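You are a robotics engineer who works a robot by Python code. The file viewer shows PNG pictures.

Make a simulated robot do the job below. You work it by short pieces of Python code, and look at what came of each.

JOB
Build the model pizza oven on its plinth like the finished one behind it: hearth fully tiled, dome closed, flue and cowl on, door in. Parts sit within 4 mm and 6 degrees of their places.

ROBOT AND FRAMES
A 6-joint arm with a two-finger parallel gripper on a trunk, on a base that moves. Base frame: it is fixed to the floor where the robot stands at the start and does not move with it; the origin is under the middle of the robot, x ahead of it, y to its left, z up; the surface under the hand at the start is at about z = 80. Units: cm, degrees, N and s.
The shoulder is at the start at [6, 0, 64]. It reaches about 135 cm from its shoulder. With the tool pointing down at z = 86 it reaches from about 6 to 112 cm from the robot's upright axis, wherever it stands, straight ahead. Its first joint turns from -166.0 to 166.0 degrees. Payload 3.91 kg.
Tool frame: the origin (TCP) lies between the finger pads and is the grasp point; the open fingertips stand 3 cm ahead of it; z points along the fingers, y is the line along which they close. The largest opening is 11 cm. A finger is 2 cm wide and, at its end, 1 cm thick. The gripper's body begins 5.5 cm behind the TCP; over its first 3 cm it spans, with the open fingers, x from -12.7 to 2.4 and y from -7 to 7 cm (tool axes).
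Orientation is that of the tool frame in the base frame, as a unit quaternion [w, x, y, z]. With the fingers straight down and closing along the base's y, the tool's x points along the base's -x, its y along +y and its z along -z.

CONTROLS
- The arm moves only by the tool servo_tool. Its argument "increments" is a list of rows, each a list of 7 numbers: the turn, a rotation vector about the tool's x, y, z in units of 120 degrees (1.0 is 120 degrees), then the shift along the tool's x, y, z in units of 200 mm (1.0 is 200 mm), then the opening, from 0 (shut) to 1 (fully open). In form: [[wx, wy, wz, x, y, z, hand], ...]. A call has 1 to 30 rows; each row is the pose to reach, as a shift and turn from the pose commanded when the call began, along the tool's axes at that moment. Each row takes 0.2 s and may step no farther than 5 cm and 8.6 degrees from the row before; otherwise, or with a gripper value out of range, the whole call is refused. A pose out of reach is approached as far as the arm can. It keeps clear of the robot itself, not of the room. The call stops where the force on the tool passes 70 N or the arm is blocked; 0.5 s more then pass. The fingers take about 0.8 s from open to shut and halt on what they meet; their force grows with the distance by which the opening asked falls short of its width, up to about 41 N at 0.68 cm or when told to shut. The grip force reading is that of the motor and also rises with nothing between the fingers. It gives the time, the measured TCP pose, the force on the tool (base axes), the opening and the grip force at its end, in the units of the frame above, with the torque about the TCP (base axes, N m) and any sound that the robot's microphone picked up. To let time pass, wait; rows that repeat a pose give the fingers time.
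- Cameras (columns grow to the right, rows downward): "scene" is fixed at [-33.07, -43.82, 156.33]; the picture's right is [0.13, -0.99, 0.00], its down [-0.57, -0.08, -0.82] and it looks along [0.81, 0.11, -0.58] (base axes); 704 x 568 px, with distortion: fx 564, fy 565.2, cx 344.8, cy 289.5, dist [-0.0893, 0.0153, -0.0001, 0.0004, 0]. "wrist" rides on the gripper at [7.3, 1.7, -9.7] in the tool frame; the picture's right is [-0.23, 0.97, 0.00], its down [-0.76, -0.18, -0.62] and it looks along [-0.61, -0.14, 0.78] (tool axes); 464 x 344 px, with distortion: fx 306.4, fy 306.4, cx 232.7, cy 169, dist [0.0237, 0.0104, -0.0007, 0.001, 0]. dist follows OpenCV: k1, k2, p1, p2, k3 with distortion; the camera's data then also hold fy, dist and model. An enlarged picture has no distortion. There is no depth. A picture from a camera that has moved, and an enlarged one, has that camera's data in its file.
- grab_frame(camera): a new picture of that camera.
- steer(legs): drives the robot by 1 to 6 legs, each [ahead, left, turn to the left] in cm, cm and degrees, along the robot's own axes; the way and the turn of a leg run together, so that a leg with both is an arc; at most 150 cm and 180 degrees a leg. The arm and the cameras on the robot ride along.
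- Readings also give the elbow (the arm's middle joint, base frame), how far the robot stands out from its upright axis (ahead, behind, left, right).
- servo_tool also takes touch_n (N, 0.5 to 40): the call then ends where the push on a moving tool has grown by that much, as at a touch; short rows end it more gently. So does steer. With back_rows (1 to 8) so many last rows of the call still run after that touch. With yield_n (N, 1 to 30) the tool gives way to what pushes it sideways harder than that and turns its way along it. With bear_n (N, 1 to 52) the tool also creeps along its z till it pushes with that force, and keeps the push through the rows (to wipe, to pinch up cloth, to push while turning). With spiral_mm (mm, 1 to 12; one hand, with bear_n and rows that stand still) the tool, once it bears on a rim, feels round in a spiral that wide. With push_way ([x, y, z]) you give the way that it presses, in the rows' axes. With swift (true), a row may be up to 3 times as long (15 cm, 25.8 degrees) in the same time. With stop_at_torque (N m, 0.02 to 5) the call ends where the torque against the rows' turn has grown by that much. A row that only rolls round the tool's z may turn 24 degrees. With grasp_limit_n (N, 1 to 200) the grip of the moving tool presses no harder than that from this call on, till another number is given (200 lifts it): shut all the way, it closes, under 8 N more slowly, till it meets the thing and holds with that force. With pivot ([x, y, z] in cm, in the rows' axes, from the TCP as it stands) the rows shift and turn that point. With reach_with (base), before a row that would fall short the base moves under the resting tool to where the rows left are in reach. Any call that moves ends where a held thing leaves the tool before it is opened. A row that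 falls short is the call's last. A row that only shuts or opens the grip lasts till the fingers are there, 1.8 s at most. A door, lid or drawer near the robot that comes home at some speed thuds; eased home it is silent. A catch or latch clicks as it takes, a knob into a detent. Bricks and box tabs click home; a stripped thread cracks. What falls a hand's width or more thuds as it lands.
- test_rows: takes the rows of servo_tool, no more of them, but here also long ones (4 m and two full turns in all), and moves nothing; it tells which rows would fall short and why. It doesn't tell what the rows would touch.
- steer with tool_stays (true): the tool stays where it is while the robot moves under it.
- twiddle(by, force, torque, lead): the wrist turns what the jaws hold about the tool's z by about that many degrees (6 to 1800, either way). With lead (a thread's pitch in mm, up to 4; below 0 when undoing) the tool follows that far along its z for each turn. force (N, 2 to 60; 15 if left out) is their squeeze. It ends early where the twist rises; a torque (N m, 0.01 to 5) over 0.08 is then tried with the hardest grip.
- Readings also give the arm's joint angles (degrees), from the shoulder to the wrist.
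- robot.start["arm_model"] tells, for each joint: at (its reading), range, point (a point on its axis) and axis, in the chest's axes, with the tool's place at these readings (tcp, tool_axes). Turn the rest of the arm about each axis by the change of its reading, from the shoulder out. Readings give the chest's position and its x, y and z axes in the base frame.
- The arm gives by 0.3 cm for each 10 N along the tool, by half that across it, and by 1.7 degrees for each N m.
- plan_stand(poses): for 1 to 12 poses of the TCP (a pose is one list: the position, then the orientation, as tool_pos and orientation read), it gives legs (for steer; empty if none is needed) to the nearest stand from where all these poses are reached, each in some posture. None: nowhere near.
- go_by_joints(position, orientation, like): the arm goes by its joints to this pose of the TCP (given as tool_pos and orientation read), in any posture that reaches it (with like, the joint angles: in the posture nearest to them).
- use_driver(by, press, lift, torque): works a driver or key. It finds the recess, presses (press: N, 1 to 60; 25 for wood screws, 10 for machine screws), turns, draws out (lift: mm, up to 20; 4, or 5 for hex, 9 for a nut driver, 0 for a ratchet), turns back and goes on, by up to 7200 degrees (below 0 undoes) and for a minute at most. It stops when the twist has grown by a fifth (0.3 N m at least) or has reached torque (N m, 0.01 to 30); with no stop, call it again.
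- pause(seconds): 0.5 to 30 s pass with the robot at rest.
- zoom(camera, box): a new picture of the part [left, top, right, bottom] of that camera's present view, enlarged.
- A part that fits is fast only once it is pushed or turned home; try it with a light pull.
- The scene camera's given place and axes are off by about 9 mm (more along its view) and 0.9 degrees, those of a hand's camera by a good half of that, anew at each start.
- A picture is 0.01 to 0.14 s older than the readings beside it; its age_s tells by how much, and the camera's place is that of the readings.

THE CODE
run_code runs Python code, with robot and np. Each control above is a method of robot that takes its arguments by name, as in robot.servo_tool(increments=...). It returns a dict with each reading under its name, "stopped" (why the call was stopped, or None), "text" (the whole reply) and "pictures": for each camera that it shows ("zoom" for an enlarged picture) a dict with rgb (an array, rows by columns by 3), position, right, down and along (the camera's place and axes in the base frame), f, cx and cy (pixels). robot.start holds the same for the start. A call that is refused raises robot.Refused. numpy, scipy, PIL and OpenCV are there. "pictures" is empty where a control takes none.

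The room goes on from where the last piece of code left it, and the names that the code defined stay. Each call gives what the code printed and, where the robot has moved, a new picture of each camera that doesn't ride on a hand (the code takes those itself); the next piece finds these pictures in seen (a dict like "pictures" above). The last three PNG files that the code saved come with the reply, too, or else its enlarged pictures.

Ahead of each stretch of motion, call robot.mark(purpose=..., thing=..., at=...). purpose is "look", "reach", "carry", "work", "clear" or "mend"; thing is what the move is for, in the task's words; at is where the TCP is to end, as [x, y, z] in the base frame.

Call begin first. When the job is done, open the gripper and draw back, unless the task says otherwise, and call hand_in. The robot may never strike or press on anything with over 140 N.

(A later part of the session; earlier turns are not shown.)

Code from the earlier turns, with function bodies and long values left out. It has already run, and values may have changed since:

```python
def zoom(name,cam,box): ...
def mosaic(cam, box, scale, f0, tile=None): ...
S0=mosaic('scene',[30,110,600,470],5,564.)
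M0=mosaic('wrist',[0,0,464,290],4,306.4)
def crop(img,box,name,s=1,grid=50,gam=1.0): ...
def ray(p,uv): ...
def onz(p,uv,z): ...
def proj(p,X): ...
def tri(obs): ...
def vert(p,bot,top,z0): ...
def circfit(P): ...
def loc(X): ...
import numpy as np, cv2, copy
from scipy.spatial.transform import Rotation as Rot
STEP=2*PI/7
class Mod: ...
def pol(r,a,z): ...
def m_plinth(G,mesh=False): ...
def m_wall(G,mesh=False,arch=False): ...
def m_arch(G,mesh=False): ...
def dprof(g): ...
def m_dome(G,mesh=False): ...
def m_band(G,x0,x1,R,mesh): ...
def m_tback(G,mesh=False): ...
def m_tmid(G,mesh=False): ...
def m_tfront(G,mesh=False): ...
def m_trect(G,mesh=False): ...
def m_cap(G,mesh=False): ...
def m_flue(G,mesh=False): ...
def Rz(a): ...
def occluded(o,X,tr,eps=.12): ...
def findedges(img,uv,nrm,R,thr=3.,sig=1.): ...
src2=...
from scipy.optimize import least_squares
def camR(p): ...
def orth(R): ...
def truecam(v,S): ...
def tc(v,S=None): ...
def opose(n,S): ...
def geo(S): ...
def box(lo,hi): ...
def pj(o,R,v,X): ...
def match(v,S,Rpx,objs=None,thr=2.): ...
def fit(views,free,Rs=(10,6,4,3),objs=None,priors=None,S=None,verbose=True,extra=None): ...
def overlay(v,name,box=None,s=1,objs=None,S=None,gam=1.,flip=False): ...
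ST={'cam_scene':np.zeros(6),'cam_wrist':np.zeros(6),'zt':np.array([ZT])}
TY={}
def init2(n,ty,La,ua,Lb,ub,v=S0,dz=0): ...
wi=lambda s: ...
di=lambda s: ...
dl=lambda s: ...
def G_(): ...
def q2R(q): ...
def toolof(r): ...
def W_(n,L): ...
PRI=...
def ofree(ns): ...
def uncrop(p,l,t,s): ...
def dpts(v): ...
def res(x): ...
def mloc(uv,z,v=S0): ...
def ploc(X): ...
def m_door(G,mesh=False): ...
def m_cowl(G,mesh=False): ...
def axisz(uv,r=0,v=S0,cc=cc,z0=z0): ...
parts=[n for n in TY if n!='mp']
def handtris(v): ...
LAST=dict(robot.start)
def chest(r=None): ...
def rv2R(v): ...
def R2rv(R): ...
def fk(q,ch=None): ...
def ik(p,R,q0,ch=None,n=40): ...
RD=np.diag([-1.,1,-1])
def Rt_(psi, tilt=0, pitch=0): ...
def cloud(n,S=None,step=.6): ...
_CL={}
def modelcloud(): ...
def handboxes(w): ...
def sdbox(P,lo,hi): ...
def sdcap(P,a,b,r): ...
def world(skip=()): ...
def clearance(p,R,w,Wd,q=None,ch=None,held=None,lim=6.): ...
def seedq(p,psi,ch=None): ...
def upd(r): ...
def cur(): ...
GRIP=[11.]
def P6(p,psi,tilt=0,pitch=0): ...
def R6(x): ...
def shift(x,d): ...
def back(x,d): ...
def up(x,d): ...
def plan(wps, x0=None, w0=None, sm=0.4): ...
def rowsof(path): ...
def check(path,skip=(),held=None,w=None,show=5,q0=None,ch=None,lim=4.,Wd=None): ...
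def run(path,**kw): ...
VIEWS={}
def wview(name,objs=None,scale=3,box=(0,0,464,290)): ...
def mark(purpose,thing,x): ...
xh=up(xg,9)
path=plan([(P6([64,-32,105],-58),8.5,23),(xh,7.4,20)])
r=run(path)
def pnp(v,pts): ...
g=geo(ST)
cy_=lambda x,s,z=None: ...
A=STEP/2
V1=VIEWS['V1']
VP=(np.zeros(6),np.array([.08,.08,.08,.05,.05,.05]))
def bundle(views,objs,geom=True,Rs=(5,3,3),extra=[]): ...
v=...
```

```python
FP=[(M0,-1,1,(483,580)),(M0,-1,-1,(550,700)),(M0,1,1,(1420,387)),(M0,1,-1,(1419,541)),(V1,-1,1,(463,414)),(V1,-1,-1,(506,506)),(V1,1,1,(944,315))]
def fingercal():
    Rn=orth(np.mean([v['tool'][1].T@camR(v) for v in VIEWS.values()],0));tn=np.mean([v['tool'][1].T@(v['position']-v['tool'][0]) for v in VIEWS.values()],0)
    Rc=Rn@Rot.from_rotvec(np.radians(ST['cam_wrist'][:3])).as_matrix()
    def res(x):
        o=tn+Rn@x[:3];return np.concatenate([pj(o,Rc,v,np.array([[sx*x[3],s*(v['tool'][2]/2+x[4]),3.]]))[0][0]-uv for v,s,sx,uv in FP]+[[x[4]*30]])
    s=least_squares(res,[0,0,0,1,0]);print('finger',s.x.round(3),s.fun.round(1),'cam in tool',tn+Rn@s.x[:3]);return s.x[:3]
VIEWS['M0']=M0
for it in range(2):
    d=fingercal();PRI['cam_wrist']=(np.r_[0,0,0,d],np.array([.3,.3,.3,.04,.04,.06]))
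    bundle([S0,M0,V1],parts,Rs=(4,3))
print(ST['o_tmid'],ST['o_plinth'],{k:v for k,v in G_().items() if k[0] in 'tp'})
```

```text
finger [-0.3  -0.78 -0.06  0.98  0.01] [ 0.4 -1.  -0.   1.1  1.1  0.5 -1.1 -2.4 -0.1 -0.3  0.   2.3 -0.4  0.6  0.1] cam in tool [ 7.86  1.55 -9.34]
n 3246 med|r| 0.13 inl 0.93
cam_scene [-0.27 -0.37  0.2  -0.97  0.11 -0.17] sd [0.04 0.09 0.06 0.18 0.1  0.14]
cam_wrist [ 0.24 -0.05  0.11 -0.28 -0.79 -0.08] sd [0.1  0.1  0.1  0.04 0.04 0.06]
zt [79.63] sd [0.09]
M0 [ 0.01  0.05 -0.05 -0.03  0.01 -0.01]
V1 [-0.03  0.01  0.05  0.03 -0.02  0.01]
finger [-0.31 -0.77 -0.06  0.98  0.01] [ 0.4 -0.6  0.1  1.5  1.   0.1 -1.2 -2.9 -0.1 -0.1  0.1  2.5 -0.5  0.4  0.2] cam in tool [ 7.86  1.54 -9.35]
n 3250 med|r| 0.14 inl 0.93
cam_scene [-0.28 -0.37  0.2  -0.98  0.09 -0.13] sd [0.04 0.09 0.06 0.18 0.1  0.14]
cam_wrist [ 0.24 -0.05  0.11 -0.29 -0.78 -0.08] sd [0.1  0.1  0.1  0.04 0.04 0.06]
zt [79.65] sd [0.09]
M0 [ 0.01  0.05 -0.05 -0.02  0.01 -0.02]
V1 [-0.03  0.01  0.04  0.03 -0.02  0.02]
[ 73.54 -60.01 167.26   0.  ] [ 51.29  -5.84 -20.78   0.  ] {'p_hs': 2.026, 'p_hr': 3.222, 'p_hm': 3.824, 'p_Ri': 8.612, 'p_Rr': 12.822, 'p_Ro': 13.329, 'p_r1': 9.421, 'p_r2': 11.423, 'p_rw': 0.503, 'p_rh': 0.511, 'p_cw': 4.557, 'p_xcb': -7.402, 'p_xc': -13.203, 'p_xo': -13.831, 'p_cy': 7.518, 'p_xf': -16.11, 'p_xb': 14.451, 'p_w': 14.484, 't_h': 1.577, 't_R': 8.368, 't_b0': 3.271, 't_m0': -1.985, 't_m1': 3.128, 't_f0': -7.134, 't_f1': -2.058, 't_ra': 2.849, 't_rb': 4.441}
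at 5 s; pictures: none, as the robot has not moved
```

```python
g=geo(ST);zt=ST['zt'][0];_CL.clear()
pg=W_('tmid',((g['t_m0']+g['t_m1'])/2,0,3.55));xg=P6(pg,ST['o_tmid'][2]-270);print(xg)
path=plan([(up(xg,3),7.2,14),(xg,7.0,7)]);check(path,skip=['tmid']);check(path[-1:])
mark('reach','middle hearth tile',xg)
r=run(path)
def close(w=0,n=1,**kw):
    r=upd(robot.servo_tool(increments=[[0,0,0,0,0,0,w/11]]*n,**kw));GRIP[0]=w
    print('closed t',r['clock'],cur(),'F',r['force'],'Tq',r['torque'],'w',r['width'],'g',r['gripper_force'],r['stopped']);return r
r=close()
v=wview('V2',objs=['tmid','w4','d3']);overlay(v,'c1',[0,0,1400,900])
```

```text
[  72.98  -59.88   83.2  -102.74    0.      0.  ]
rows 7 ikerr 0.01 jmargin [122.  86.  60. 164.  29. 111.] | f+/table 0.55@6, f-/table 0.55@6, over/w4 1.51@6, F+/table 2.95@6, F-/table 2.95@6
rows 1 ikerr 0.01 jmargin [122.  86.  69. 164.  38. 111.] | f+/table 0.55@0, f-/table 0.55@0, f+/tmid 0.94@0, f-/tmid 0.94@0, over/w4 1.51@0
t 7.2 at [  73.    -59.9    83.29 -102.91   -0.12    0.34] err [ 0.02 -0.02  0.09 -0.18 -0.12  0.34] F [0.2, 0.4, 0.3] Tq [-0.02, -0.04, -0.03] w 6.99 g 0.1
closed t 8.2 [  73.04  -59.89   83.31 -102.91    0.04    0.32] F [-0.5, 0.1, 0.6] Tq [-0.03, 0.01, -0.01] w 5.05 g 40.7 None
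at 8 s; pictures: scene, c1.png
```

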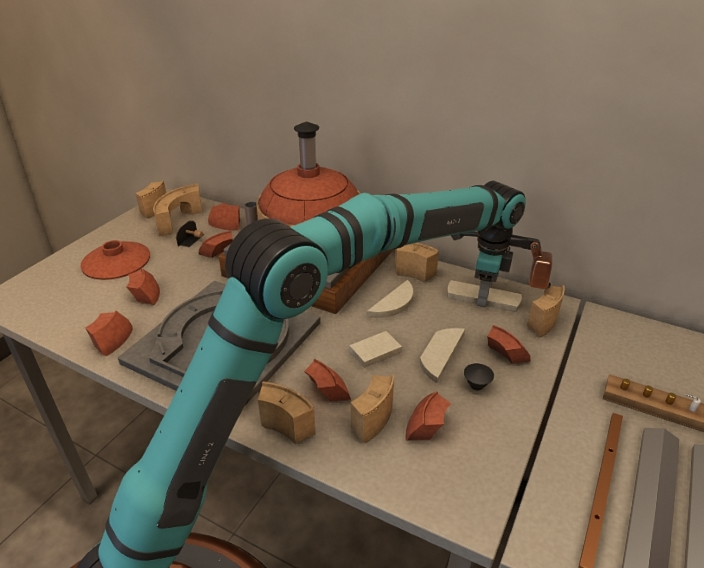

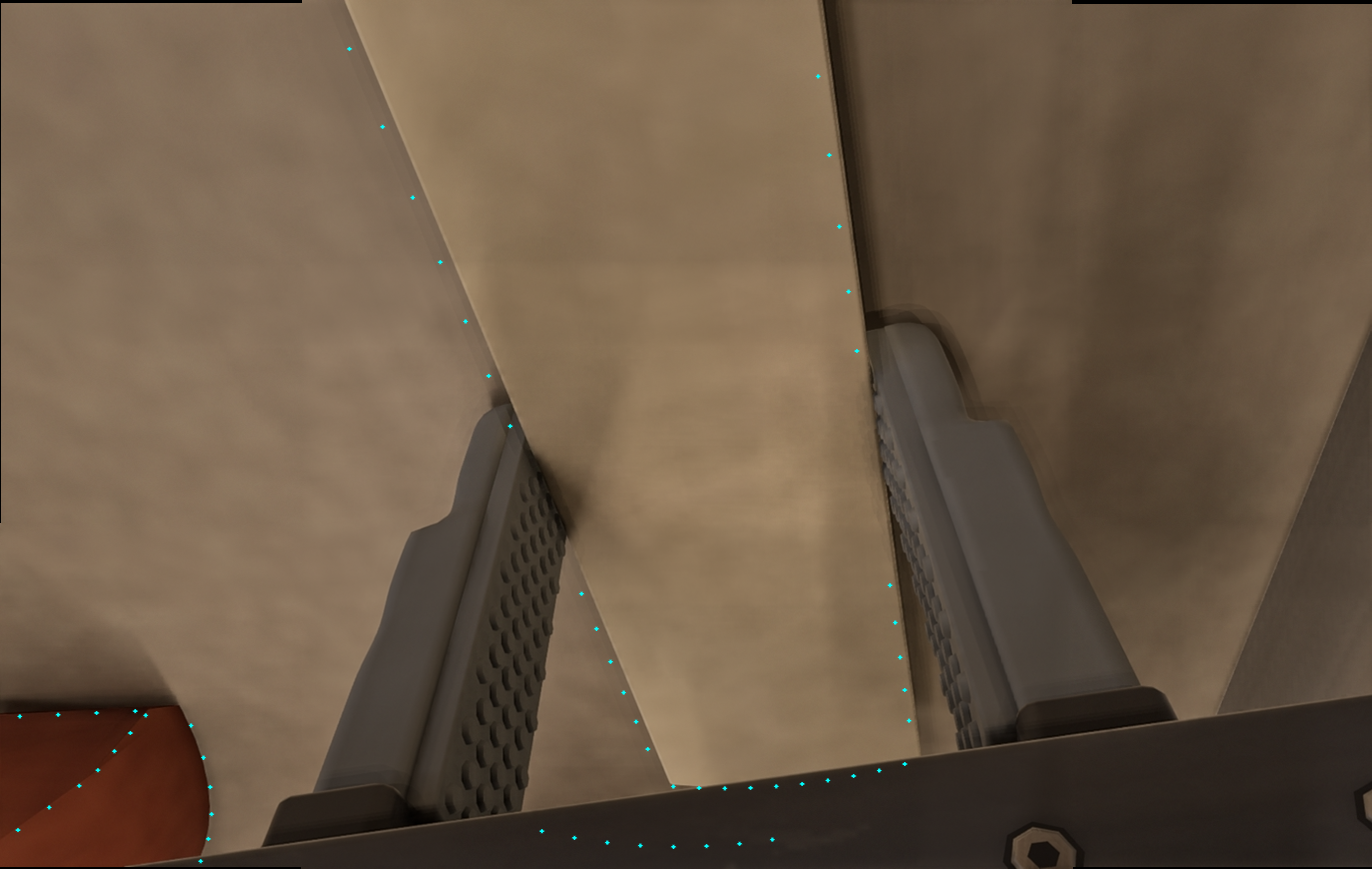

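```python
V2=VIEWS['V2']
for v in(M0,V1,V2):
    t,R,w=v['tool'];print(np.round(R.T@(v['position']-t),3),np.round(np.degrees(R2rv((R.T@camR(v))@(M0['tool'][1].T@camR(M0)).T)),3))
src6=r'''
NOM=[]
def addnom(p):
    t,R,w=toolof(LAST);NOM.append((R.T@(np.array(p['position'])-t),R.T@orth(camR(p))))
def camintool():
    tn=np.mean([a for a,_ in NOM],0);Rn=orth(np.mean([b for _,b in NOM],0));d=ST['cam_wrist']
    return tn+Rn@d[3:6],Rn@Rot.from_rotvec(np.radians(d[:3])).as_matrix()
def toolview(v):
    o,R=truecam(v,ST);tc_,Rc=camintool();Rt=R@Rc.T;return o-Rt@tc_,Rt
EST=[None]
def basepose():
    return EST[0] if EST[0] is not None else (np.array(LAST['tool_pos'],float),q2R(LAST['orientation']))
def to6(p,R,ref):
    a=Rot.from_matrix(RD@R).as_euler('ZXY',degrees=True);psi=-a[0];psi+=360*np.round((ref-psi)/360);return np.r_[p,psi,a[1],a[2]]
def cur():
    j=LAST['joint angles'];return to6(*basepose(),LAST['robot x, y, heading'][2]-j[0]-j[6])
def rowsof(path):
    p0,R0=basepose()
    return [[*(np.degrees(R2rv(R0.T@R6(x)))/120),*(R0.T@(x[:3]-p0)/20),float(np.clip(x[6]/11,0,1))] for x in path]
def upd(r):
    LAST.update({k:v for k,v in r.items() if k!='pictures'})
    p=dict(robot.grab_frame(camera='wrist')['pictures']['wrist']);p['cam']='wrist';addnom(p);EST[0]=toolview(p);return r
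def wview(name,objs=None,scale=3,box=(0,0,464,290)):
    v=mosaic('wrist',box,scale,306.4);v['name']=name;v['tool']=(*toolview(v),LAST['width']);v['objs']=list(objs or parts);ST['v_'+name]=np.zeros(6);VIEWS[name]=v;return v
def setpose(n,t,R):
    a=np.arctan2(R[1,0],R[0,0])
    for _ in range(5): e=R2rv(Rz(a).T@R);a+=e[2]
    e=np.degrees(R2rv(Rz(a).T@R));ST['o_'+n]=np.array([t[0],t[1],np.degrees(a),t[2]-ST['zt'][0],e[0],e[1]])
HELD={}
def sethold(n,v=None):
    p,R=toolview(v) if v else basepose();t,Ro=opose(n,ST);HELD.update(n=n,t=R.T@(t-p),R=R.T@Ro)
def syncheld():
    p,R=basepose();setpose(HELD['n'],p+R@HELD['t'],R@HELD['R'])
def heldcloud():
    cloud(HELD['n']);return _CL[(TY[HELD['n']],.6)]@HELD['R'].T+HELD['t']
def toolfor(t,Ro,ref):
    R=Ro@HELD['R'].T;return to6(t-R@HELD['t'],R,ref)
def slot(x,y,z,a):
    t,R=opose('plinth',ST);return t+R@np.array([x,y,z]),R@Rz(np.radians(a))
def inplinth(n):
    t,R=opose('plinth',ST);to,Ro=opose(n,ST);Rr=R.T@Ro;a=np.arctan2(Rr[1,0],Rr[0,0]);return np.r_[R.T@(to-t),np.degrees(a),np.degrees(R2rv(Rz(a).T@Rr))[:2]]
def fit6(views,n,sd,Rs=(12,8,5,3)):
    k='o_'+n
    if len(ST[k])==4: ST[k]=np.r_[ST[k],0,0]
    p0=ST[k].copy();fit(views,[(k,None)],Rs=Rs,objs=[n],priors={k:(p0,np.array(sd,float))});print(n,'moved',(ST[k]-p0).round(2),'sd',fit.sd.round(2))
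def localize(v,objs,Rs=(12,8,5,3),sd=(.2,.2,.2,.2,.2,.2)):
    k='v_'+v['name'];fit([v],[(k,None)],Rs=Rs,objs=objs,priors={k:(np.zeros(6),np.array(sd))});print('view off',ST[k].round(2),'sd',fit.sd.round(2))
    EST[0]=toolview(v);v['tool']=(*EST[0],v['tool'][2])
'''
exec(src6)
for v in(M0,V1,V2):
    t,R,w=v['tool'];NOM.append((R.T@(v['position']-t),R.T@orth(camR(v))))
ST['v_V2']=np.zeros(6);EST[0]=toolview(V2);print(cur())
ST['o_tmid0']=ST['o_tmid'].copy();TY['tmid0']='tmid'
for v in(S0,M0,V1): v['objs']=[n+'0' if n=='tmid' else n for n in v['objs']]
V2['mask']=[(700,790,1400,900)]
fit6([V2],'tmid',[.15,.15,.5,.05,.3,.3],Rs=(16,8,4));sethold('tmid');print(HELD['t'],to6(np.zeros(3),HELD['R'],0))
overlay(V2,'c1',[0,0,1400,900])
xp=toolfor(*slot(.06,0,g['p_hs'],0),69);print(xp)
x0=cur();xh=up(xp,6)
mid=(x0+xh)/2;mid[2]=zt+17;mid[:2]=[59,-36]
a=up(x0,9.5);a[3]+=4
path=plan([(up(x0,3),0,10),(a,0,16),(mid,0,20),(up(xh,2),0,18),(xh,0,10)]);check(path,skip=['tmid'],held=heldcloud(),w=5.1,show=8)
```

```text
[ 7.16  1.69 -9.75] [-0. -0. -0.]
[ 7.17  1.71 -9.81] [-0.12  0.17 -0.05]
[ 7.25  1.78 -9.66] [-0.14 -0.02 -0.  ]
[  73.11  -59.86   83.24 -102.93   -0.02    0.25]
n 29 med|r| 0.1 inl 0.76
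tmid moved [ 0.19  0.15 -0.1  -0.02 -0.1  -0.02] sd [0.02 0.07 0.1  0.03 0.23 0.29]
[0.12 0.6  3.62] [ 0.    0.    0.   89.91  0.15 -0.04]
[51.96 -5.96 85.29 69.13 -0.04  0.15]
rows 28 ikerr 0.0 jmargin [122.  72.  29. 164.  30.  96.] | f-/table 1.07@0, f+/table 1.07@0, over/w4 1.97@0, F-/table 3.46@0, F+/table 3.47@0
at 8 s; pictures: c1.png
```

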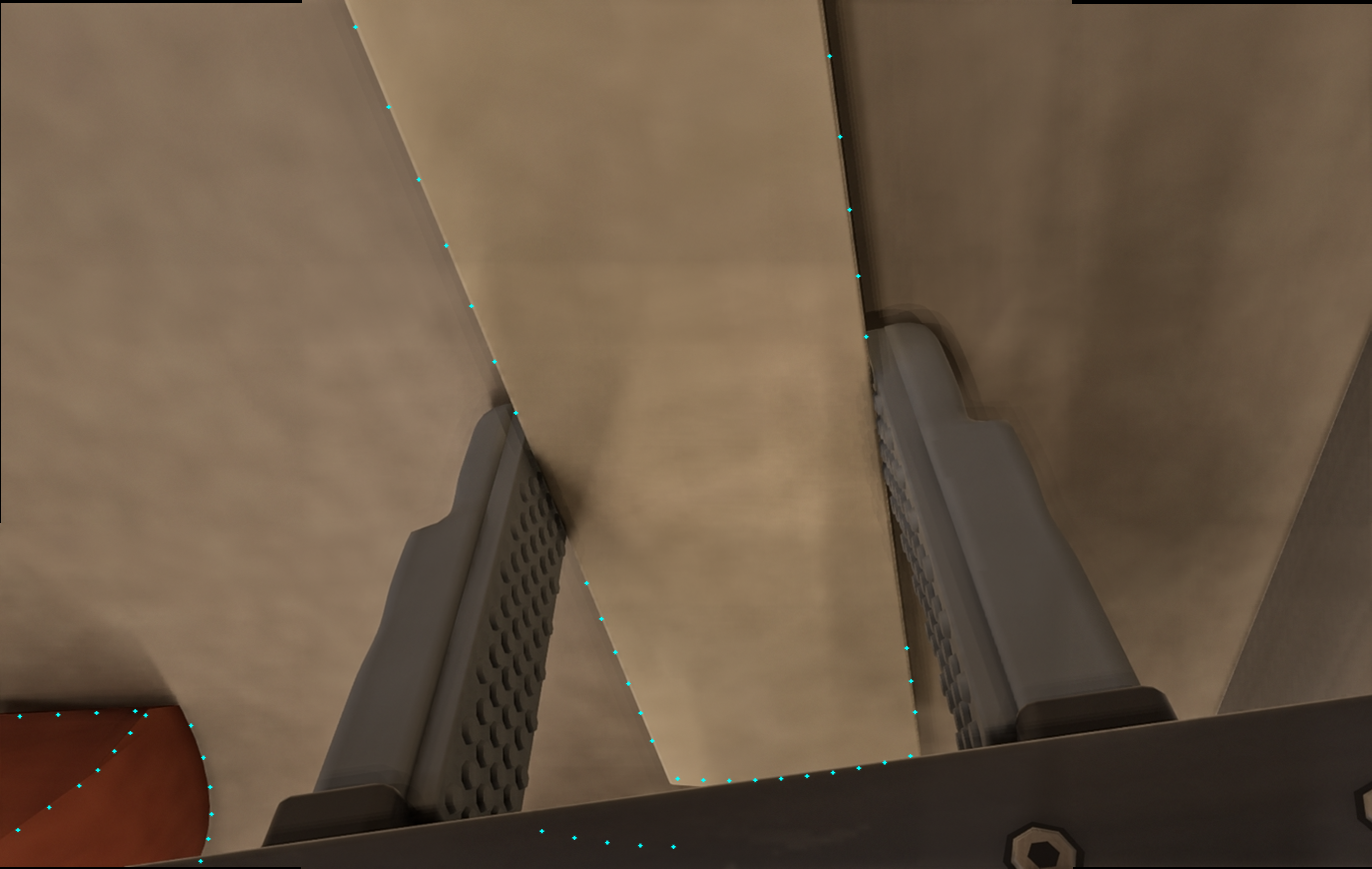

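```python
ba=np.array([(130-V2['cx'])/V2['f'],(866-V2['cy'])/V2['f']]);bb_=np.array([(1372-V2['cx'])/V2['f'],(696-V2['cy'])/V2['f']])
BN=np.array([-(bb_-ba)[1],(bb_-ba)[0]]);BN/=np.linalg.norm(BN);BD=BN@ba
s2=src2.replace("        if not len(k): continue\n        nr=","        if v['cam']=='wrist': k=k[(((uv[k]-[v['cx'],v['cy']])/v['f'])@BN-BD)*v['f']<-(Rpx+3)]\n        if not len(k): continue\n        nr=")
a=s2.index('def match');b=s2.index('def fit(');exec(s2[a:b])
ST['o_tmid']=np.r_[ST['o_tmid0'],0,0];ST['o_tmid'][0]+=.15
fit6([V2],'tmid',[.1,.1,.5,.05,.3,.3],Rs=(8,4));print(proj(tc(V2),W_('tmid',cy_(g['t_m1'],1))),'should be 672,785')
sethold('tmid');print(HELD['t'],to6(np.zeros(3),HELD['R'],0))
xp=toolfor(*slot(.06,0,g['p_hs'],0),69);xh=up(xp,6)
x0=cur();mid=(x0+xh)/2;mid[2]=zt+17;mid[:2]=[59,-36];a=up(x0,9.5);a[3]+=4
path=plan([(up(x0,3),0,10),(a,0,16),(mid,0,20),(up(xh,2),0,18),(xh,0,10)])
mark('carry','middle hearth tile',xp)
r=run(path);syncheld()
v=wview('V3');overlay(v,'c1',[0,0,1400,900])
```

```text
n 23 med|r| 0.08 inl 1.0
tmid moved [ 0.   -0.02 -0.08 -0.01  0.02  0.01] sd [0.02 0.07 0.1  0.03 0.23 0.29]
[[669.43 783.46]] should be 672,785
[-0.05  0.6   3.6 ] [ 0.    0.    0.   89.89  0.27 -0.01]
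t 14.8 at [51.62 -6.27 91.27 68.97 -0.1   0.27] err [-0.28 -0.15 -0.01 -0.13 -0.09 -0.  ] F [0.2, 0.6, -2.7] Tq [0.01, -0.01, -0.03] w 5.05 g 40.6
at 15 s; pictures: scene, c1.png
```

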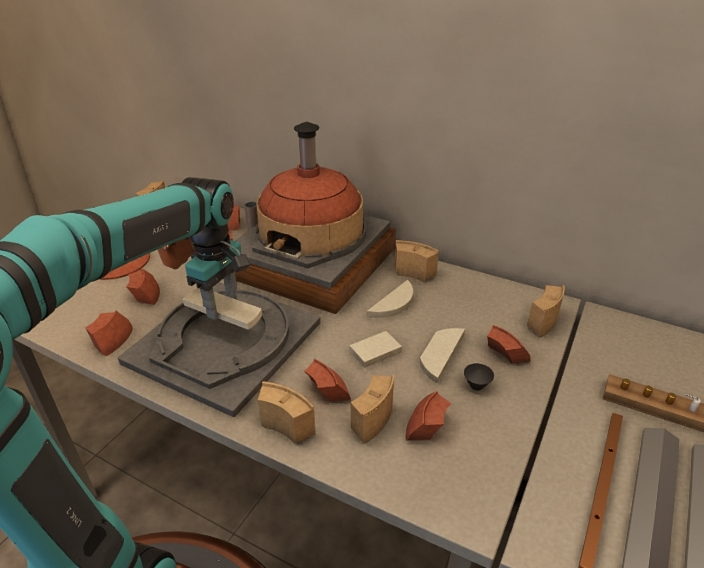

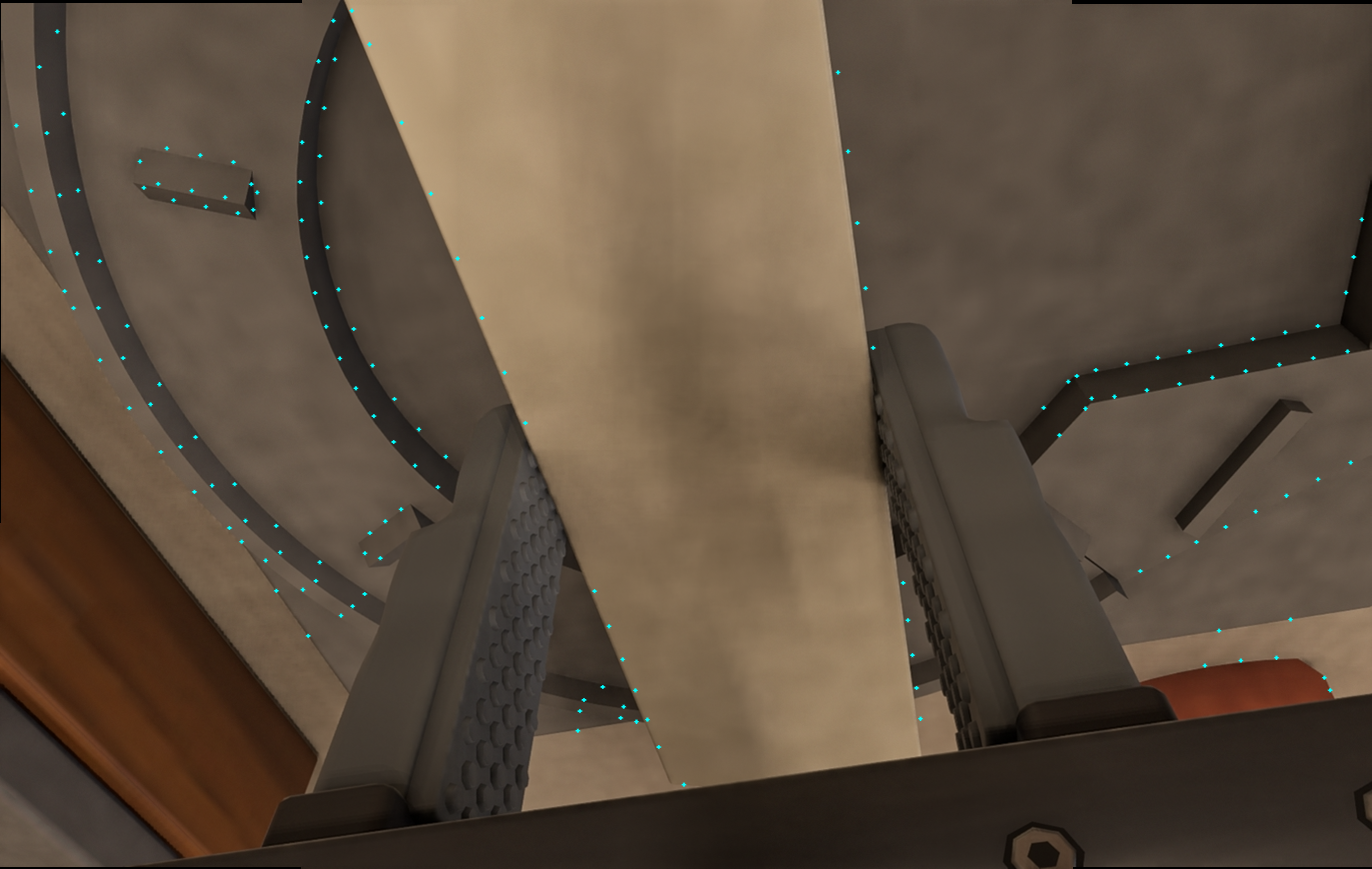

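```python
for a,b in NOM: print(a.round(3),np.degrees(R2rv(b@NOM[0][1].T)).round(2))
print(LAST['text'])
V3=VIEWS['V3'];print(V3['position'],toolview(V3)[0],LAST['tool_pos'])
```

```text
[ 7.16  1.69 -9.75] [0. 0. 0.]
[ 7.17  1.71 -9.81] [-0.12  0.17 -0.05]
[ 7.25  1.78 -9.66] [-0.14 -0.02 -0.  ]
[ 7.29  1.43 -9.8 ] [-0.18  0.08  0.1 ]
clock: 14.8
tool_pos: [51.44, -6.11, 91.23]
orientation: [-0.002, -0.567, 0.824, -0.001]
force: [0.2, 0.6, -2.7]
torque: [0.01, -0.01, -0.03]
width: 5.05
gripper_force: 40.6
joint angles: [7.7, -12.3, 0.0, 118.7, -0.2, 73.5, -76.6]
elbow: [-1.89, 1.31, 122.67]
joints allow a turn about the tool's z of: [250.0, -90.0]
robot x, y, heading: [0.2, -0.01, 0.2]
stands out: [61.0, 30.5, 30.5, 30.5]
chest position: [5.99, -0.02, 63.97]
chest axes: [[1.0, 0.0, -0.0021], [0.0, 1.0, 0.0001], [0.0021, -0.0001, 1.0]]
[ 47.52 -12.37 101.06] [51.62 -6.27 91.27] [51.44, -6.11, 91.23]
at 15 s; pictures: none, as the robot has not moved
```

```python
CT={}
def recal():
    tn=np.mean([a for a,_ in NOM]+[[7.3,1.7,-9.7]]*3,0);Rn=orth(np.mean([b for _,b in NOM],0));Rc=Rn@Rot.from_rotvec(np.radians(ST['cam_wrist'][:3])).as_matrix()
    def res(x): return np.concatenate([pj(x[:3],Rc,v,np.array([[sx*x[3],s*(v['tool'][2]/2+x[4]),3.]]))[0][0]-uv for v,s,sx,uv in FP]+[[x[4]*30]])
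    s=least_squares(res,[7.8,1.5,-9.4,1,0]);CT.update(t=s.x[:3],R=Rc);PRI['cam_wrist']=(np.r_[0,0,0,Rn.T@(s.x[:3]-tn)],np.array([.3,.3,.3,.06,.06,.06]));print('cam in tool',s.x.round(3),PRI['cam_wrist'][0])
def camintool(): return CT['t'],CT['R']
recal()
VP=(np.zeros(6),np.array([.04,.04,.04,.03,.03,.03]))
V2['objs']=['d3','tmid2'];TY['tmid2']='tmid';ST['o_tmid2']=ST['o_tmid0'].copy();V2['objs']=['d3']
V2['tool']=(*toolview(V2),5.05);sethold_=None
V3['objs']=list(parts)
statics=[n if n!='tmid' else 'tmid0' for n in parts]
# refit held tile in V3 first
V3['tool']=(*toolview(V3),5.05)
fit6([V3],'tmid',[.2,.2,.5,.1,.3,.3],Rs=(12,8,4))
def bundle(views,objs,geom=True,Rs=(5,3,3),extra=[],quiet=False):
    pr=dict(PRI);fr=ofree(objs)+[('cam_scene',None),('cam_wrist',None),('zt',None)]+extra
    if geom: fr+=[(k,None) for k in ST if k.startswith('g_') and k[2] in ('pwdtc' if geom is True else geom)]
    for v in views:
        if v['cam']=='wrist':
            k='v_'+v['name'];ST.setdefault(k,np.zeros(6));fr.append((k,None));pr[k]=VP
    fit(views,fr,Rs=Rs,priors=pr,objs=objs);sd=dict(zip(fit.idx,fit.sd))
    for k in('cam_scene','cam_wrist','zt'): print(k,ST[k],'sd',np.array([sd[(k,i)] for i in range(len(ST[k]))]))
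    for v in views:
        if v['cam']=='wrist' and not quiet: print(v['name'],ST['v_'+v['name']])
    _CL.clear()
bundle([S0,M0,V1,V2,V3],statics,Rs=(6,4,3));recal();bundle([S0,M0,V1,V2,V3],statics,Rs=(3,));recal()
print(ST['o_plinth'],{k:v for k,v in G_().items() if k[0] in 'tp'})
g=geo(ST);zt=ST['zt'][0]
EST[0]=toolview(V3);V3['tool']=(*EST[0],5.05);syncheld()
fit6([V3],'tmid',[.05,.05,.3,.05,.15,.15],Rs=(12,8,4));print(proj(tc(V3),W_('tmid',cy_(g['t_m1'],1))),'should be 672,785');sethold('tmid');print(HELD['t'],to6(np.zeros(3),HELD['R'],0));print(inplinth('tmid'))
overlay(V3,'c1',[0,0,1400,900])
```

```text
cam in tool [ 7.87  1.54 -9.35  0.98  0.01] [ 0.    0.    0.   -0.27 -0.68 -0.05]
n 23 med|r| 0.08 inl 1.0
tmid moved [ 0.07 -0.03 -0.01 -0.   -0.02  0.  ] sd [0.07 0.19 0.09 0.03 0.24 0.3 ]
n 3359 med|r| 0.14 inl 0.93
cam_scene [-0.28 -0.33  0.22 -1.08  0.01 -0.13] sd [0.04 0.08 0.05 0.16 0.09 0.12]
cam_wrist [ 0.25 -0.13  0.16 -0.23 -0.73 -0.09] sd [0.07 0.07 0.07 0.04 0.05 0.05]
zt [79.71] sd [0.08]
M0 [ 0.02  0.01 -0.01 -0.01  0.01 -0.01]
V1 [-0.01  0.01  0.01  0.01 -0.    0.02]
V2 [-0.  0.  0. -0. -0.  0.]
V3 [-0.01 -0.01 -0.01 -0.   -0.01 -0.01]
cam in tool [ 7.86  1.56 -9.35  0.98  0.01] [ 0.    0.    0.   -0.25 -0.68 -0.05]
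n 3352 med|r| 0.14 inl 0.93
cam_scene [-0.28 -0.33  0.22 -1.09  0.01 -0.15] sd [0.04 0.08 0.05 0.16 0.09 0.12]
cam_wrist [ 0.25 -0.14  0.16 -0.22 -0.73 -0.09] sd [0.07 0.07 0.07 0.04 0.05 0.05]
zt [79.71] sd [0.08]
M0 [ 0.02  0.01 -0.01 -0.01  0.01 -0.01]
V1 [-0.01  0.01  0.01  0.01 -0.    0.02]
V2 [-0.  0.  0. -0. -0.  0.]
V3 [-0.01 -0.01 -0.01  0.   -0.01 -0.01]
cam in tool [ 7.86  1.56 -9.35  0.98  0.01] [ 0.    0.    0.   -0.25 -0.68 -0.05]
[ 51.34  -5.8  -20.82   0.  ] {'p_hs': 2.029, 'p_hr': 3.228, 'p_hm': 3.824, 'p_Ri': 8.612, 'p_Rr': 12.825, 'p_Ro': 13.331, 'p_r1': 9.421, 'p_r2': 11.424, 'p_rw': 0.502, 'p_rh': 0.509, 'p_cw': 4.567, 'p_xcb': -7.405, 'p_xc': -13.208, 'p_xo': -13.834, 'p_cy': 7.52, 'p_xf': -16.11, 'p_xb': 14.446, 'p_w': 14.472, 't_h': 1.576, 't_R': 8.372, 't_b0': 3.276, 't_m0': -1.982, 't_m1': 3.127, 't_f0': -7.137, 't_f1': -2.059, 't_ra': 2.849, 't_rb': 4.442}
n 24 med|r| 0.13 inl 1.0
tmid moved [ 0.05 -0.01 -0.09  0.02  0.    0.  ] sd [0.02 0.04 0.09 0.02 0.14 0.15]
[[669.68 782.73]] should be 672,785
[-0.06  0.55  3.58] [ 0.    0.    0.   89.97  0.28 -0.01]
[-0.16 -0.32  8.   -0.18  0.    0.08]
at 15 s; pictures: c1.png
```

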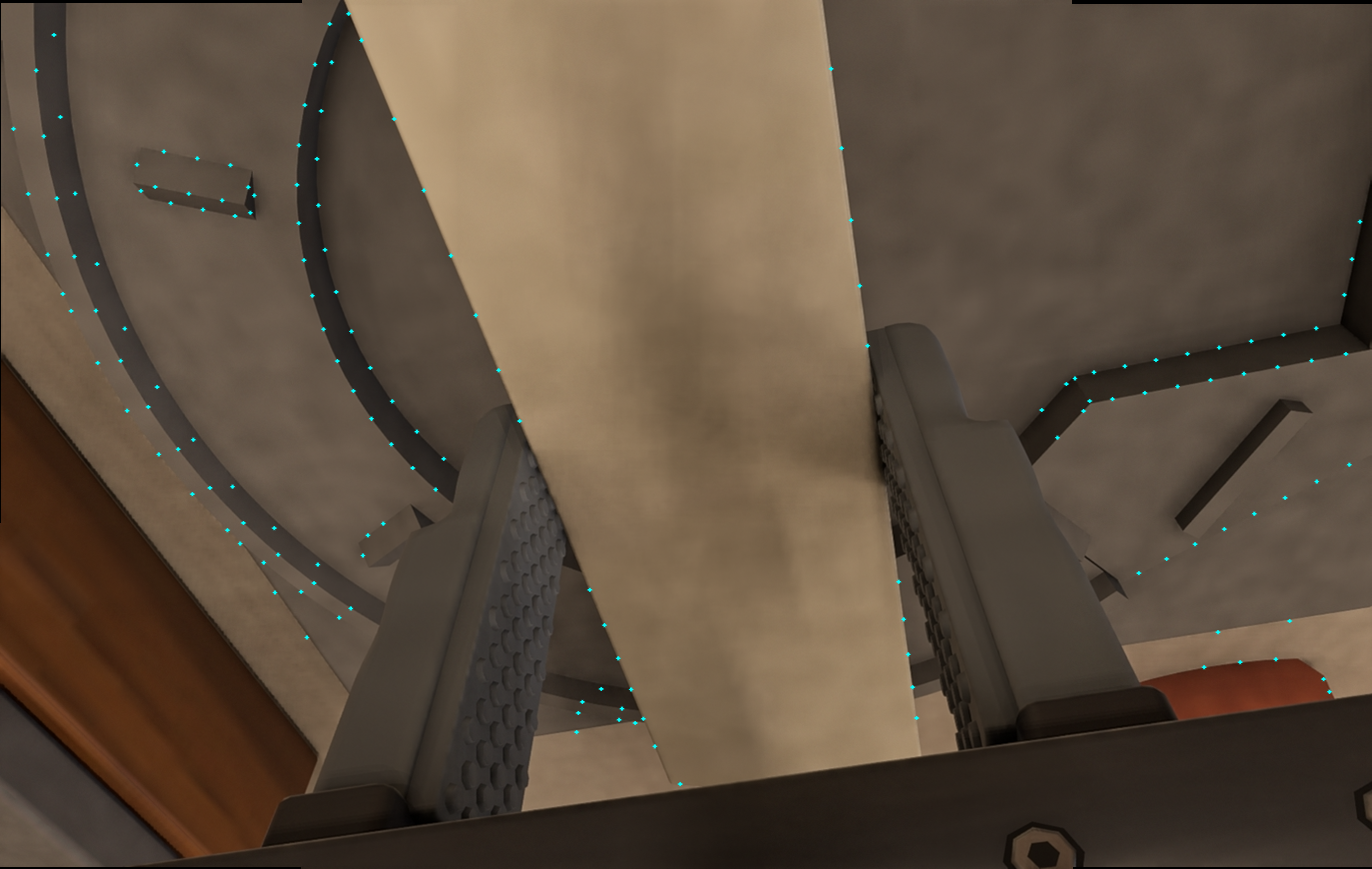

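```python
def sview(name,center,objs=None,half=60,scale=5):
    q=dict(robot.start['pictures']['scene']);c=(np.array(center)-q['position'])@camR(q);x,y=c[:2]/c[2];r2=x*x+y*y;k=1-.0893*r2+.0153*r2*r2
    u,w=q['cx']+q['f']*x*k,q['cy']+q['fy']*y*k
    v=mosaic('scene',[max(0,u-half),max(0,w-half*.8),min(704,u+half),min(568,w+half*.8)],scale,564.);v['name']=name;v['tool']=(*basepose(),LAST['width']);v['objs']=list(objs or parts);return v
s=sview('s',opose('tmid',ST)[0])
fit6([V3,s],'tmid',[.1,.1,.3,.1,.5,.5],Rs=(5,3));sethold('tmid');print(HELD['t'],inplinth('tmid'))
overlay(s,'c1',[0,0,900,700],1.5,objs=['tmid','plinth'])
xp=toolfor(*slot(.06,0,g['p_hs'],0),69);print(xp)
path=plan([(up(xp,3.5),0,9),(up(xp,1.6),0,6)]);check(path,skip=['tmid'],held=heldcloud(),w=5.1)
r=run(path);syncheld();print(inplinth('tmid'))
```

```text
n 89 med|r| 0.28 inl 0.94
tmid moved [-0.01 -0.03  0.01  0.    0.11 -0.14] sd [0.02 0.03 0.09 0.02 0.17 0.33]
[-0.03  0.55  3.58] [-0.15 -0.35  8.   -0.17  0.11 -0.06]
[51.92 -6.03 85.31 69.14 -0.15  0.39]
rows 5 ikerr 0.01 jmargin [156.  72.  25. 164.  42.  96.] | held/plinth 0.45@4, f-/plinth 2.23@4, f+/plinth 2.25@4
t 16.2 at [51.88 -6.13 86.84 69.45 -0.07  0.22] err [-0.04 -0.1  -0.07  0.31  0.09 -0.17] F [0.4, 0.0, -2.1] Tq [-0.05, -0.04, 0.02] w 5.05 g 40.4
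[ 0.06 -0.1   3.56  0.31  0.17 -0.09]
at 16 s; pictures: scene, c1.png
```

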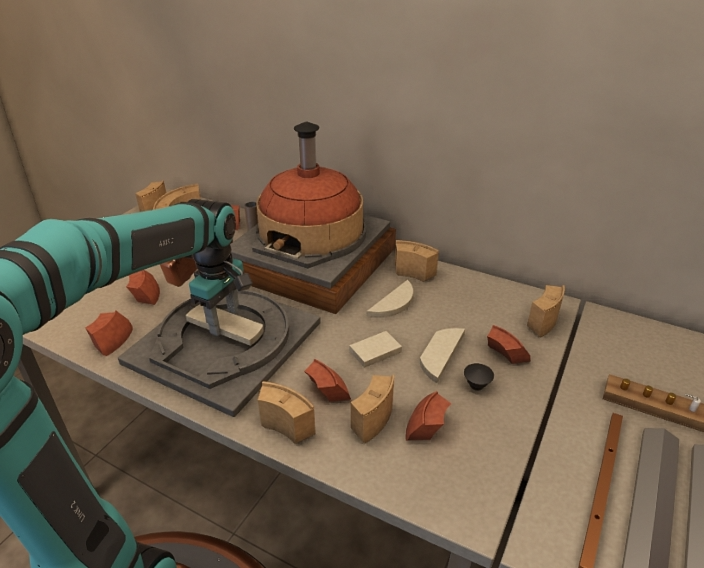

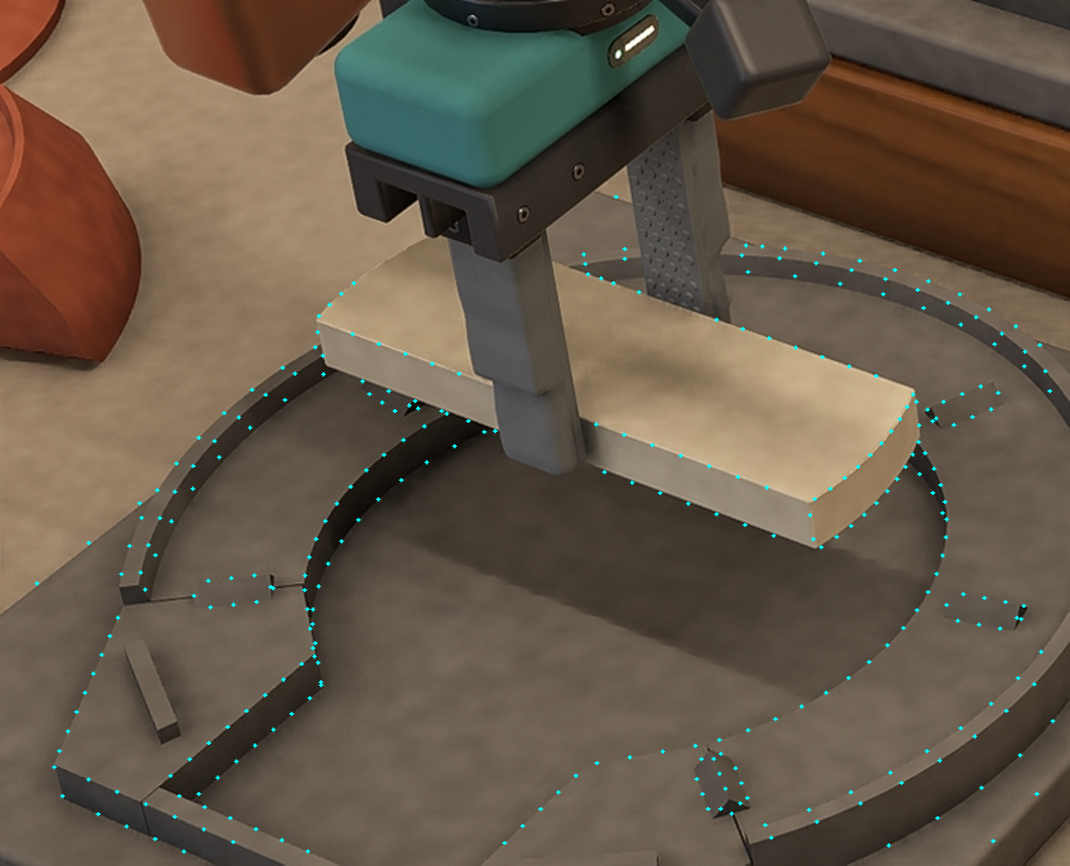

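```python
def setdown(xp,over=.3,touch=4,v=2.0,first=None):
    x0=cur();d=x0[2]-xp[2];path=plan([(up(xp,first if first is not None else max(d-.35,0)),0,v),(up(xp,-over),0,v)],sm=.2)
    r=run(path,touch_n=touch);syncheld();print('in plinth',inplinth(HELD['n']));return r
r=setdown(xp);print(r['text'])
```

```text
STOPPED stopped in row 6: the force on the tool changed by as much as was asked; the commanded pose now lies on the row's line, as far along as the tool got
t 18.1 at [51.87 -6.03 85.3  69.14 -0.03  0.51] err [-0.05  0.    0.28  0.    0.12  0.12] F [0.7, -0.6, -0.7] Tq [0.06, -0.03, 0.0] w 5.05 g 40.7
in plinth [ 0.02 -0.02  2.01  0.   -0.12 -0.12]
clock: 18.1
tool_pos: [51.88, -5.91, 85.2]
orientation: [-0.003, -0.567, 0.824, -0.003]
force: [0.7, -0.6, -0.7]
torque: [0.06, -0.03, 0.0]
width: 5.05
gripper_force: 40.7
joint angles: [7.1, -10.3, 0.0, 123.4, -0.5, 66.9, -76.0]
elbow: [-0.06, 0.81, 123.49]
joints allow a turn about the tool's z of: [240.0, -90.0]
robot x, y, heading: [0.2, -0.01, 0.2]
stands out: [61.4, 30.5, 30.5, 30.5]
chest position: [6.0, -0.02, 63.97]
chest axes: [[1.0, 0.0, -0.0022], [0.0, 1.0, 0.0001], [0.0022, -0.0001, 1.0]]
stopped in row 6: the force on the tool changed by as much as was asked; the commanded pose now lies on the row's line, as far along as the tool got
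at 18 s; pictures: scene
```

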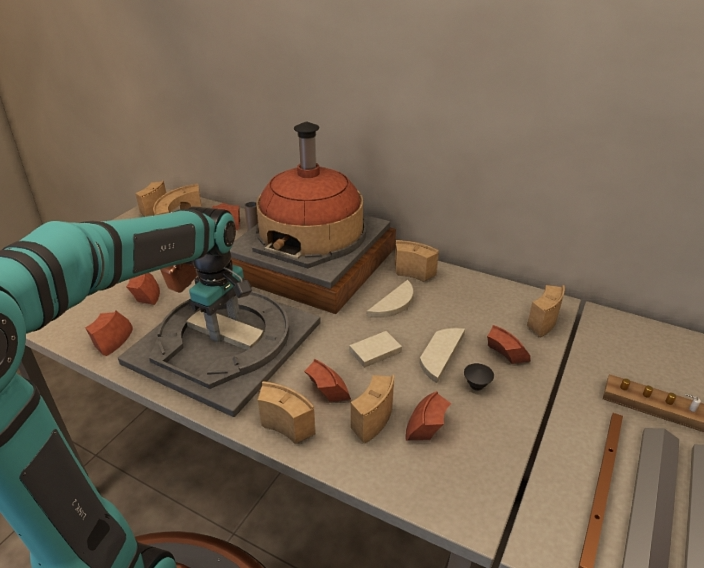

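```python
def flat(n,z=None):
    ST['o_'+n]=ST['o_'+n][:4].copy()
    if z is not None: ST['o_'+n][3]=z
def release(thing,w,rise=4,along=False,v=9):
    x0=cur();x1=back(x0,rise) if along else up(x0,rise);mark('clear',thing,x1)
    a=plan([(x0,w,1)],w0=LAST['width']-.3,sm=.2);a=np.vstack([a,a[-1:]]) if len(a)<3 else a;b=plan([(x1,w,v)],x0=x0,w0=w,sm=.2)
    return run(np.vstack([a,b]))
flat('tmid',g['p_hs'])
r=release('middle hearth tile',6.6,4)
def reachpath(xg,w,zc,h=5,via=None,v=22,vd=8,along=False):
    x0=cur();xa=back(xg,h) if along else up(xg,h);a=x0+.15*(xa-x0);b=x0+.85*(xa-x0);a[2]=max(zc,x0[2]);b[2]=max(zc,xa[2])
    wp=[(a,w,v)]+[(x,w,v) for x in (via or [])]+[(b,w,v),(xa,w,16),(back(xg,1.5) if along else up(xg,1.5),w,12),(xg,w,vd)]
    return plan(wp)
xg=P6(W_('tback',((g['t_b0']+g['t_R'])/2,0,g['t_h']-.58+3)),ST['o_tback'][2]+90);print(xg)
path=reachpath(xg,7.2,zt+14);check(path,show=8)
```

```text
t 20.6 at [51.86 -6.1  89.16 69.12 -0.19  0.48] err [-0.01 -0.08 -0.14 -0.03 -0.16 -0.03] F [0.2, -0.3, -0.3] Tq [0.01, 0.0, -0.01] w 6.66 g 0.0
[ 68.48 -40.38  83.7  -32.26   0.     0.  ]
rows 18 ikerr 0.01 jmargin [131.  73.  28. 164.  38.  97.] | over/model 0.48@8, f+/table 1.0@17, f-/table 1.0@17, f-/tback 1.05@16, f+/tback 1.05@16, over/w3 1.95@17, F+/tback 2.1@17, F-/tback 2.1@17
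at 21 s; pictures: scene
```

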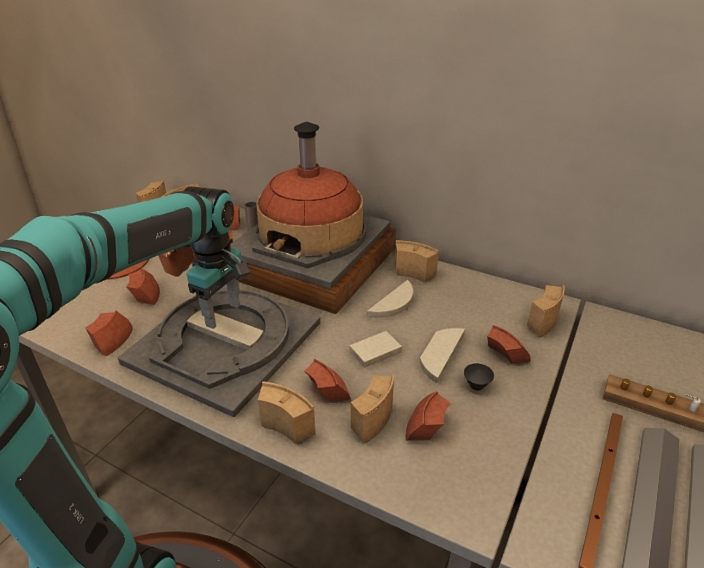

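```python
g=geo(ST)
pk=[((g['p_xo'],g['p_cy'],g['p_hr']),uncrop((45,505),1160,600,4)),((g['p_xo'],-g['p_cy'],g['p_hr']),uncrop((1160,838),1160,600,4)),((g['p_xo'],-g['p_cy'],g['p_hs']),uncrop((1160,927),1160,600,4)),(pol(g['p_Ro'],-2.5*STEP,g['p_hs']),(1571,787)),(pol(g['p_Ro'],2.5*STEP,g['p_hm']),uncrop((115,187),1160,600,4))]
pk2=[((g['p_xo'],g['p_cy'],g['p_hs']),(623,666)),((g['p_xo'],-g['p_cy'],g['p_hs']),(212,624)),((g['p_xo'],-g['p_cy'],g['p_hr']),(199,642))]
def res(x):
    ST['o_mp'][:]=x;return np.concatenate([proj(tc(S0),W_('mp',L))[0]-uv for L,uv in pk]+[proj(tc(M0),W_('mp',L))[0]-uv for L,uv in pk2])
s=least_squares(res,ST['o_mp'].copy());print(s.x,inplinth('mp'),'table back',ploc(onz(tc(S0),(2103,792),zt)),ploc(onz(tc(V1),(1062,330),zt)))
WALLX=51.0
path=reachpath(xg,7.2,zt+12,via=[P6([57.5,-28,zt+13],15)]);check(path,show=8)
```

```text
[ 84.19 -18.28 -20.77   5.99] [35.14  0.02  5.99  0.05  0.    0.  ] table back [ 49.91 -27.93   0.  ] [ 50.06 -47.08   0.  ]
rows 17 ikerr 0.01 jmargin [131.  73.  28. 164.  40.  97.] | f+/table 1.0@16, f-/table 1.0@16, f-/tback 1.05@15, f+/tback 1.05@15, over/model 1.39@8, over/w3 1.95@16, f+/model 2.08@9, F+/tback 2.1@16
at 21 s; pictures: none, as the robot has not moved
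```

```python
path=reachpath(xg,7.2,zt+12,via=[P6([55.5,-29,zt+14],12)]);check(path,show=8)
mark('reach','back hearth tile',xg);r=run(path)
v=wview('V4');overlay(v,'c1',[0,0,1400,900])
p,R=basepose();print('tile in tool',R.T@(W_('tback',((g['t_b0']+g['t_R'])/2,0,g['t_h']))-p))
```

```text
rows 17 ikerr 0.01 jmargin [131.  73.  28. 164.  40.  97.] | f+/table 1.0@16, f-/table 1.0@16, f-/tback 1.05@15, f+/tback 1.05@15, over/w3 1.95@16, F+/tback 2.1@16, F-/tback 2.1@16, over/model 2.33@9
t 25.0 at [ 68.58 -40.26  83.89 -32.39   0.22  -0.11] err [ 0.09  0.12  0.19 -0.12  0.22 -0.11] F [-0.1, 1.0, 0.7] Tq [-0.03, 0.01, -0.02] w 7.19 g 0.1
tile in tool [ 0.02 -0.14  2.61]
at 25 s; pictures: scene, c1.png
```

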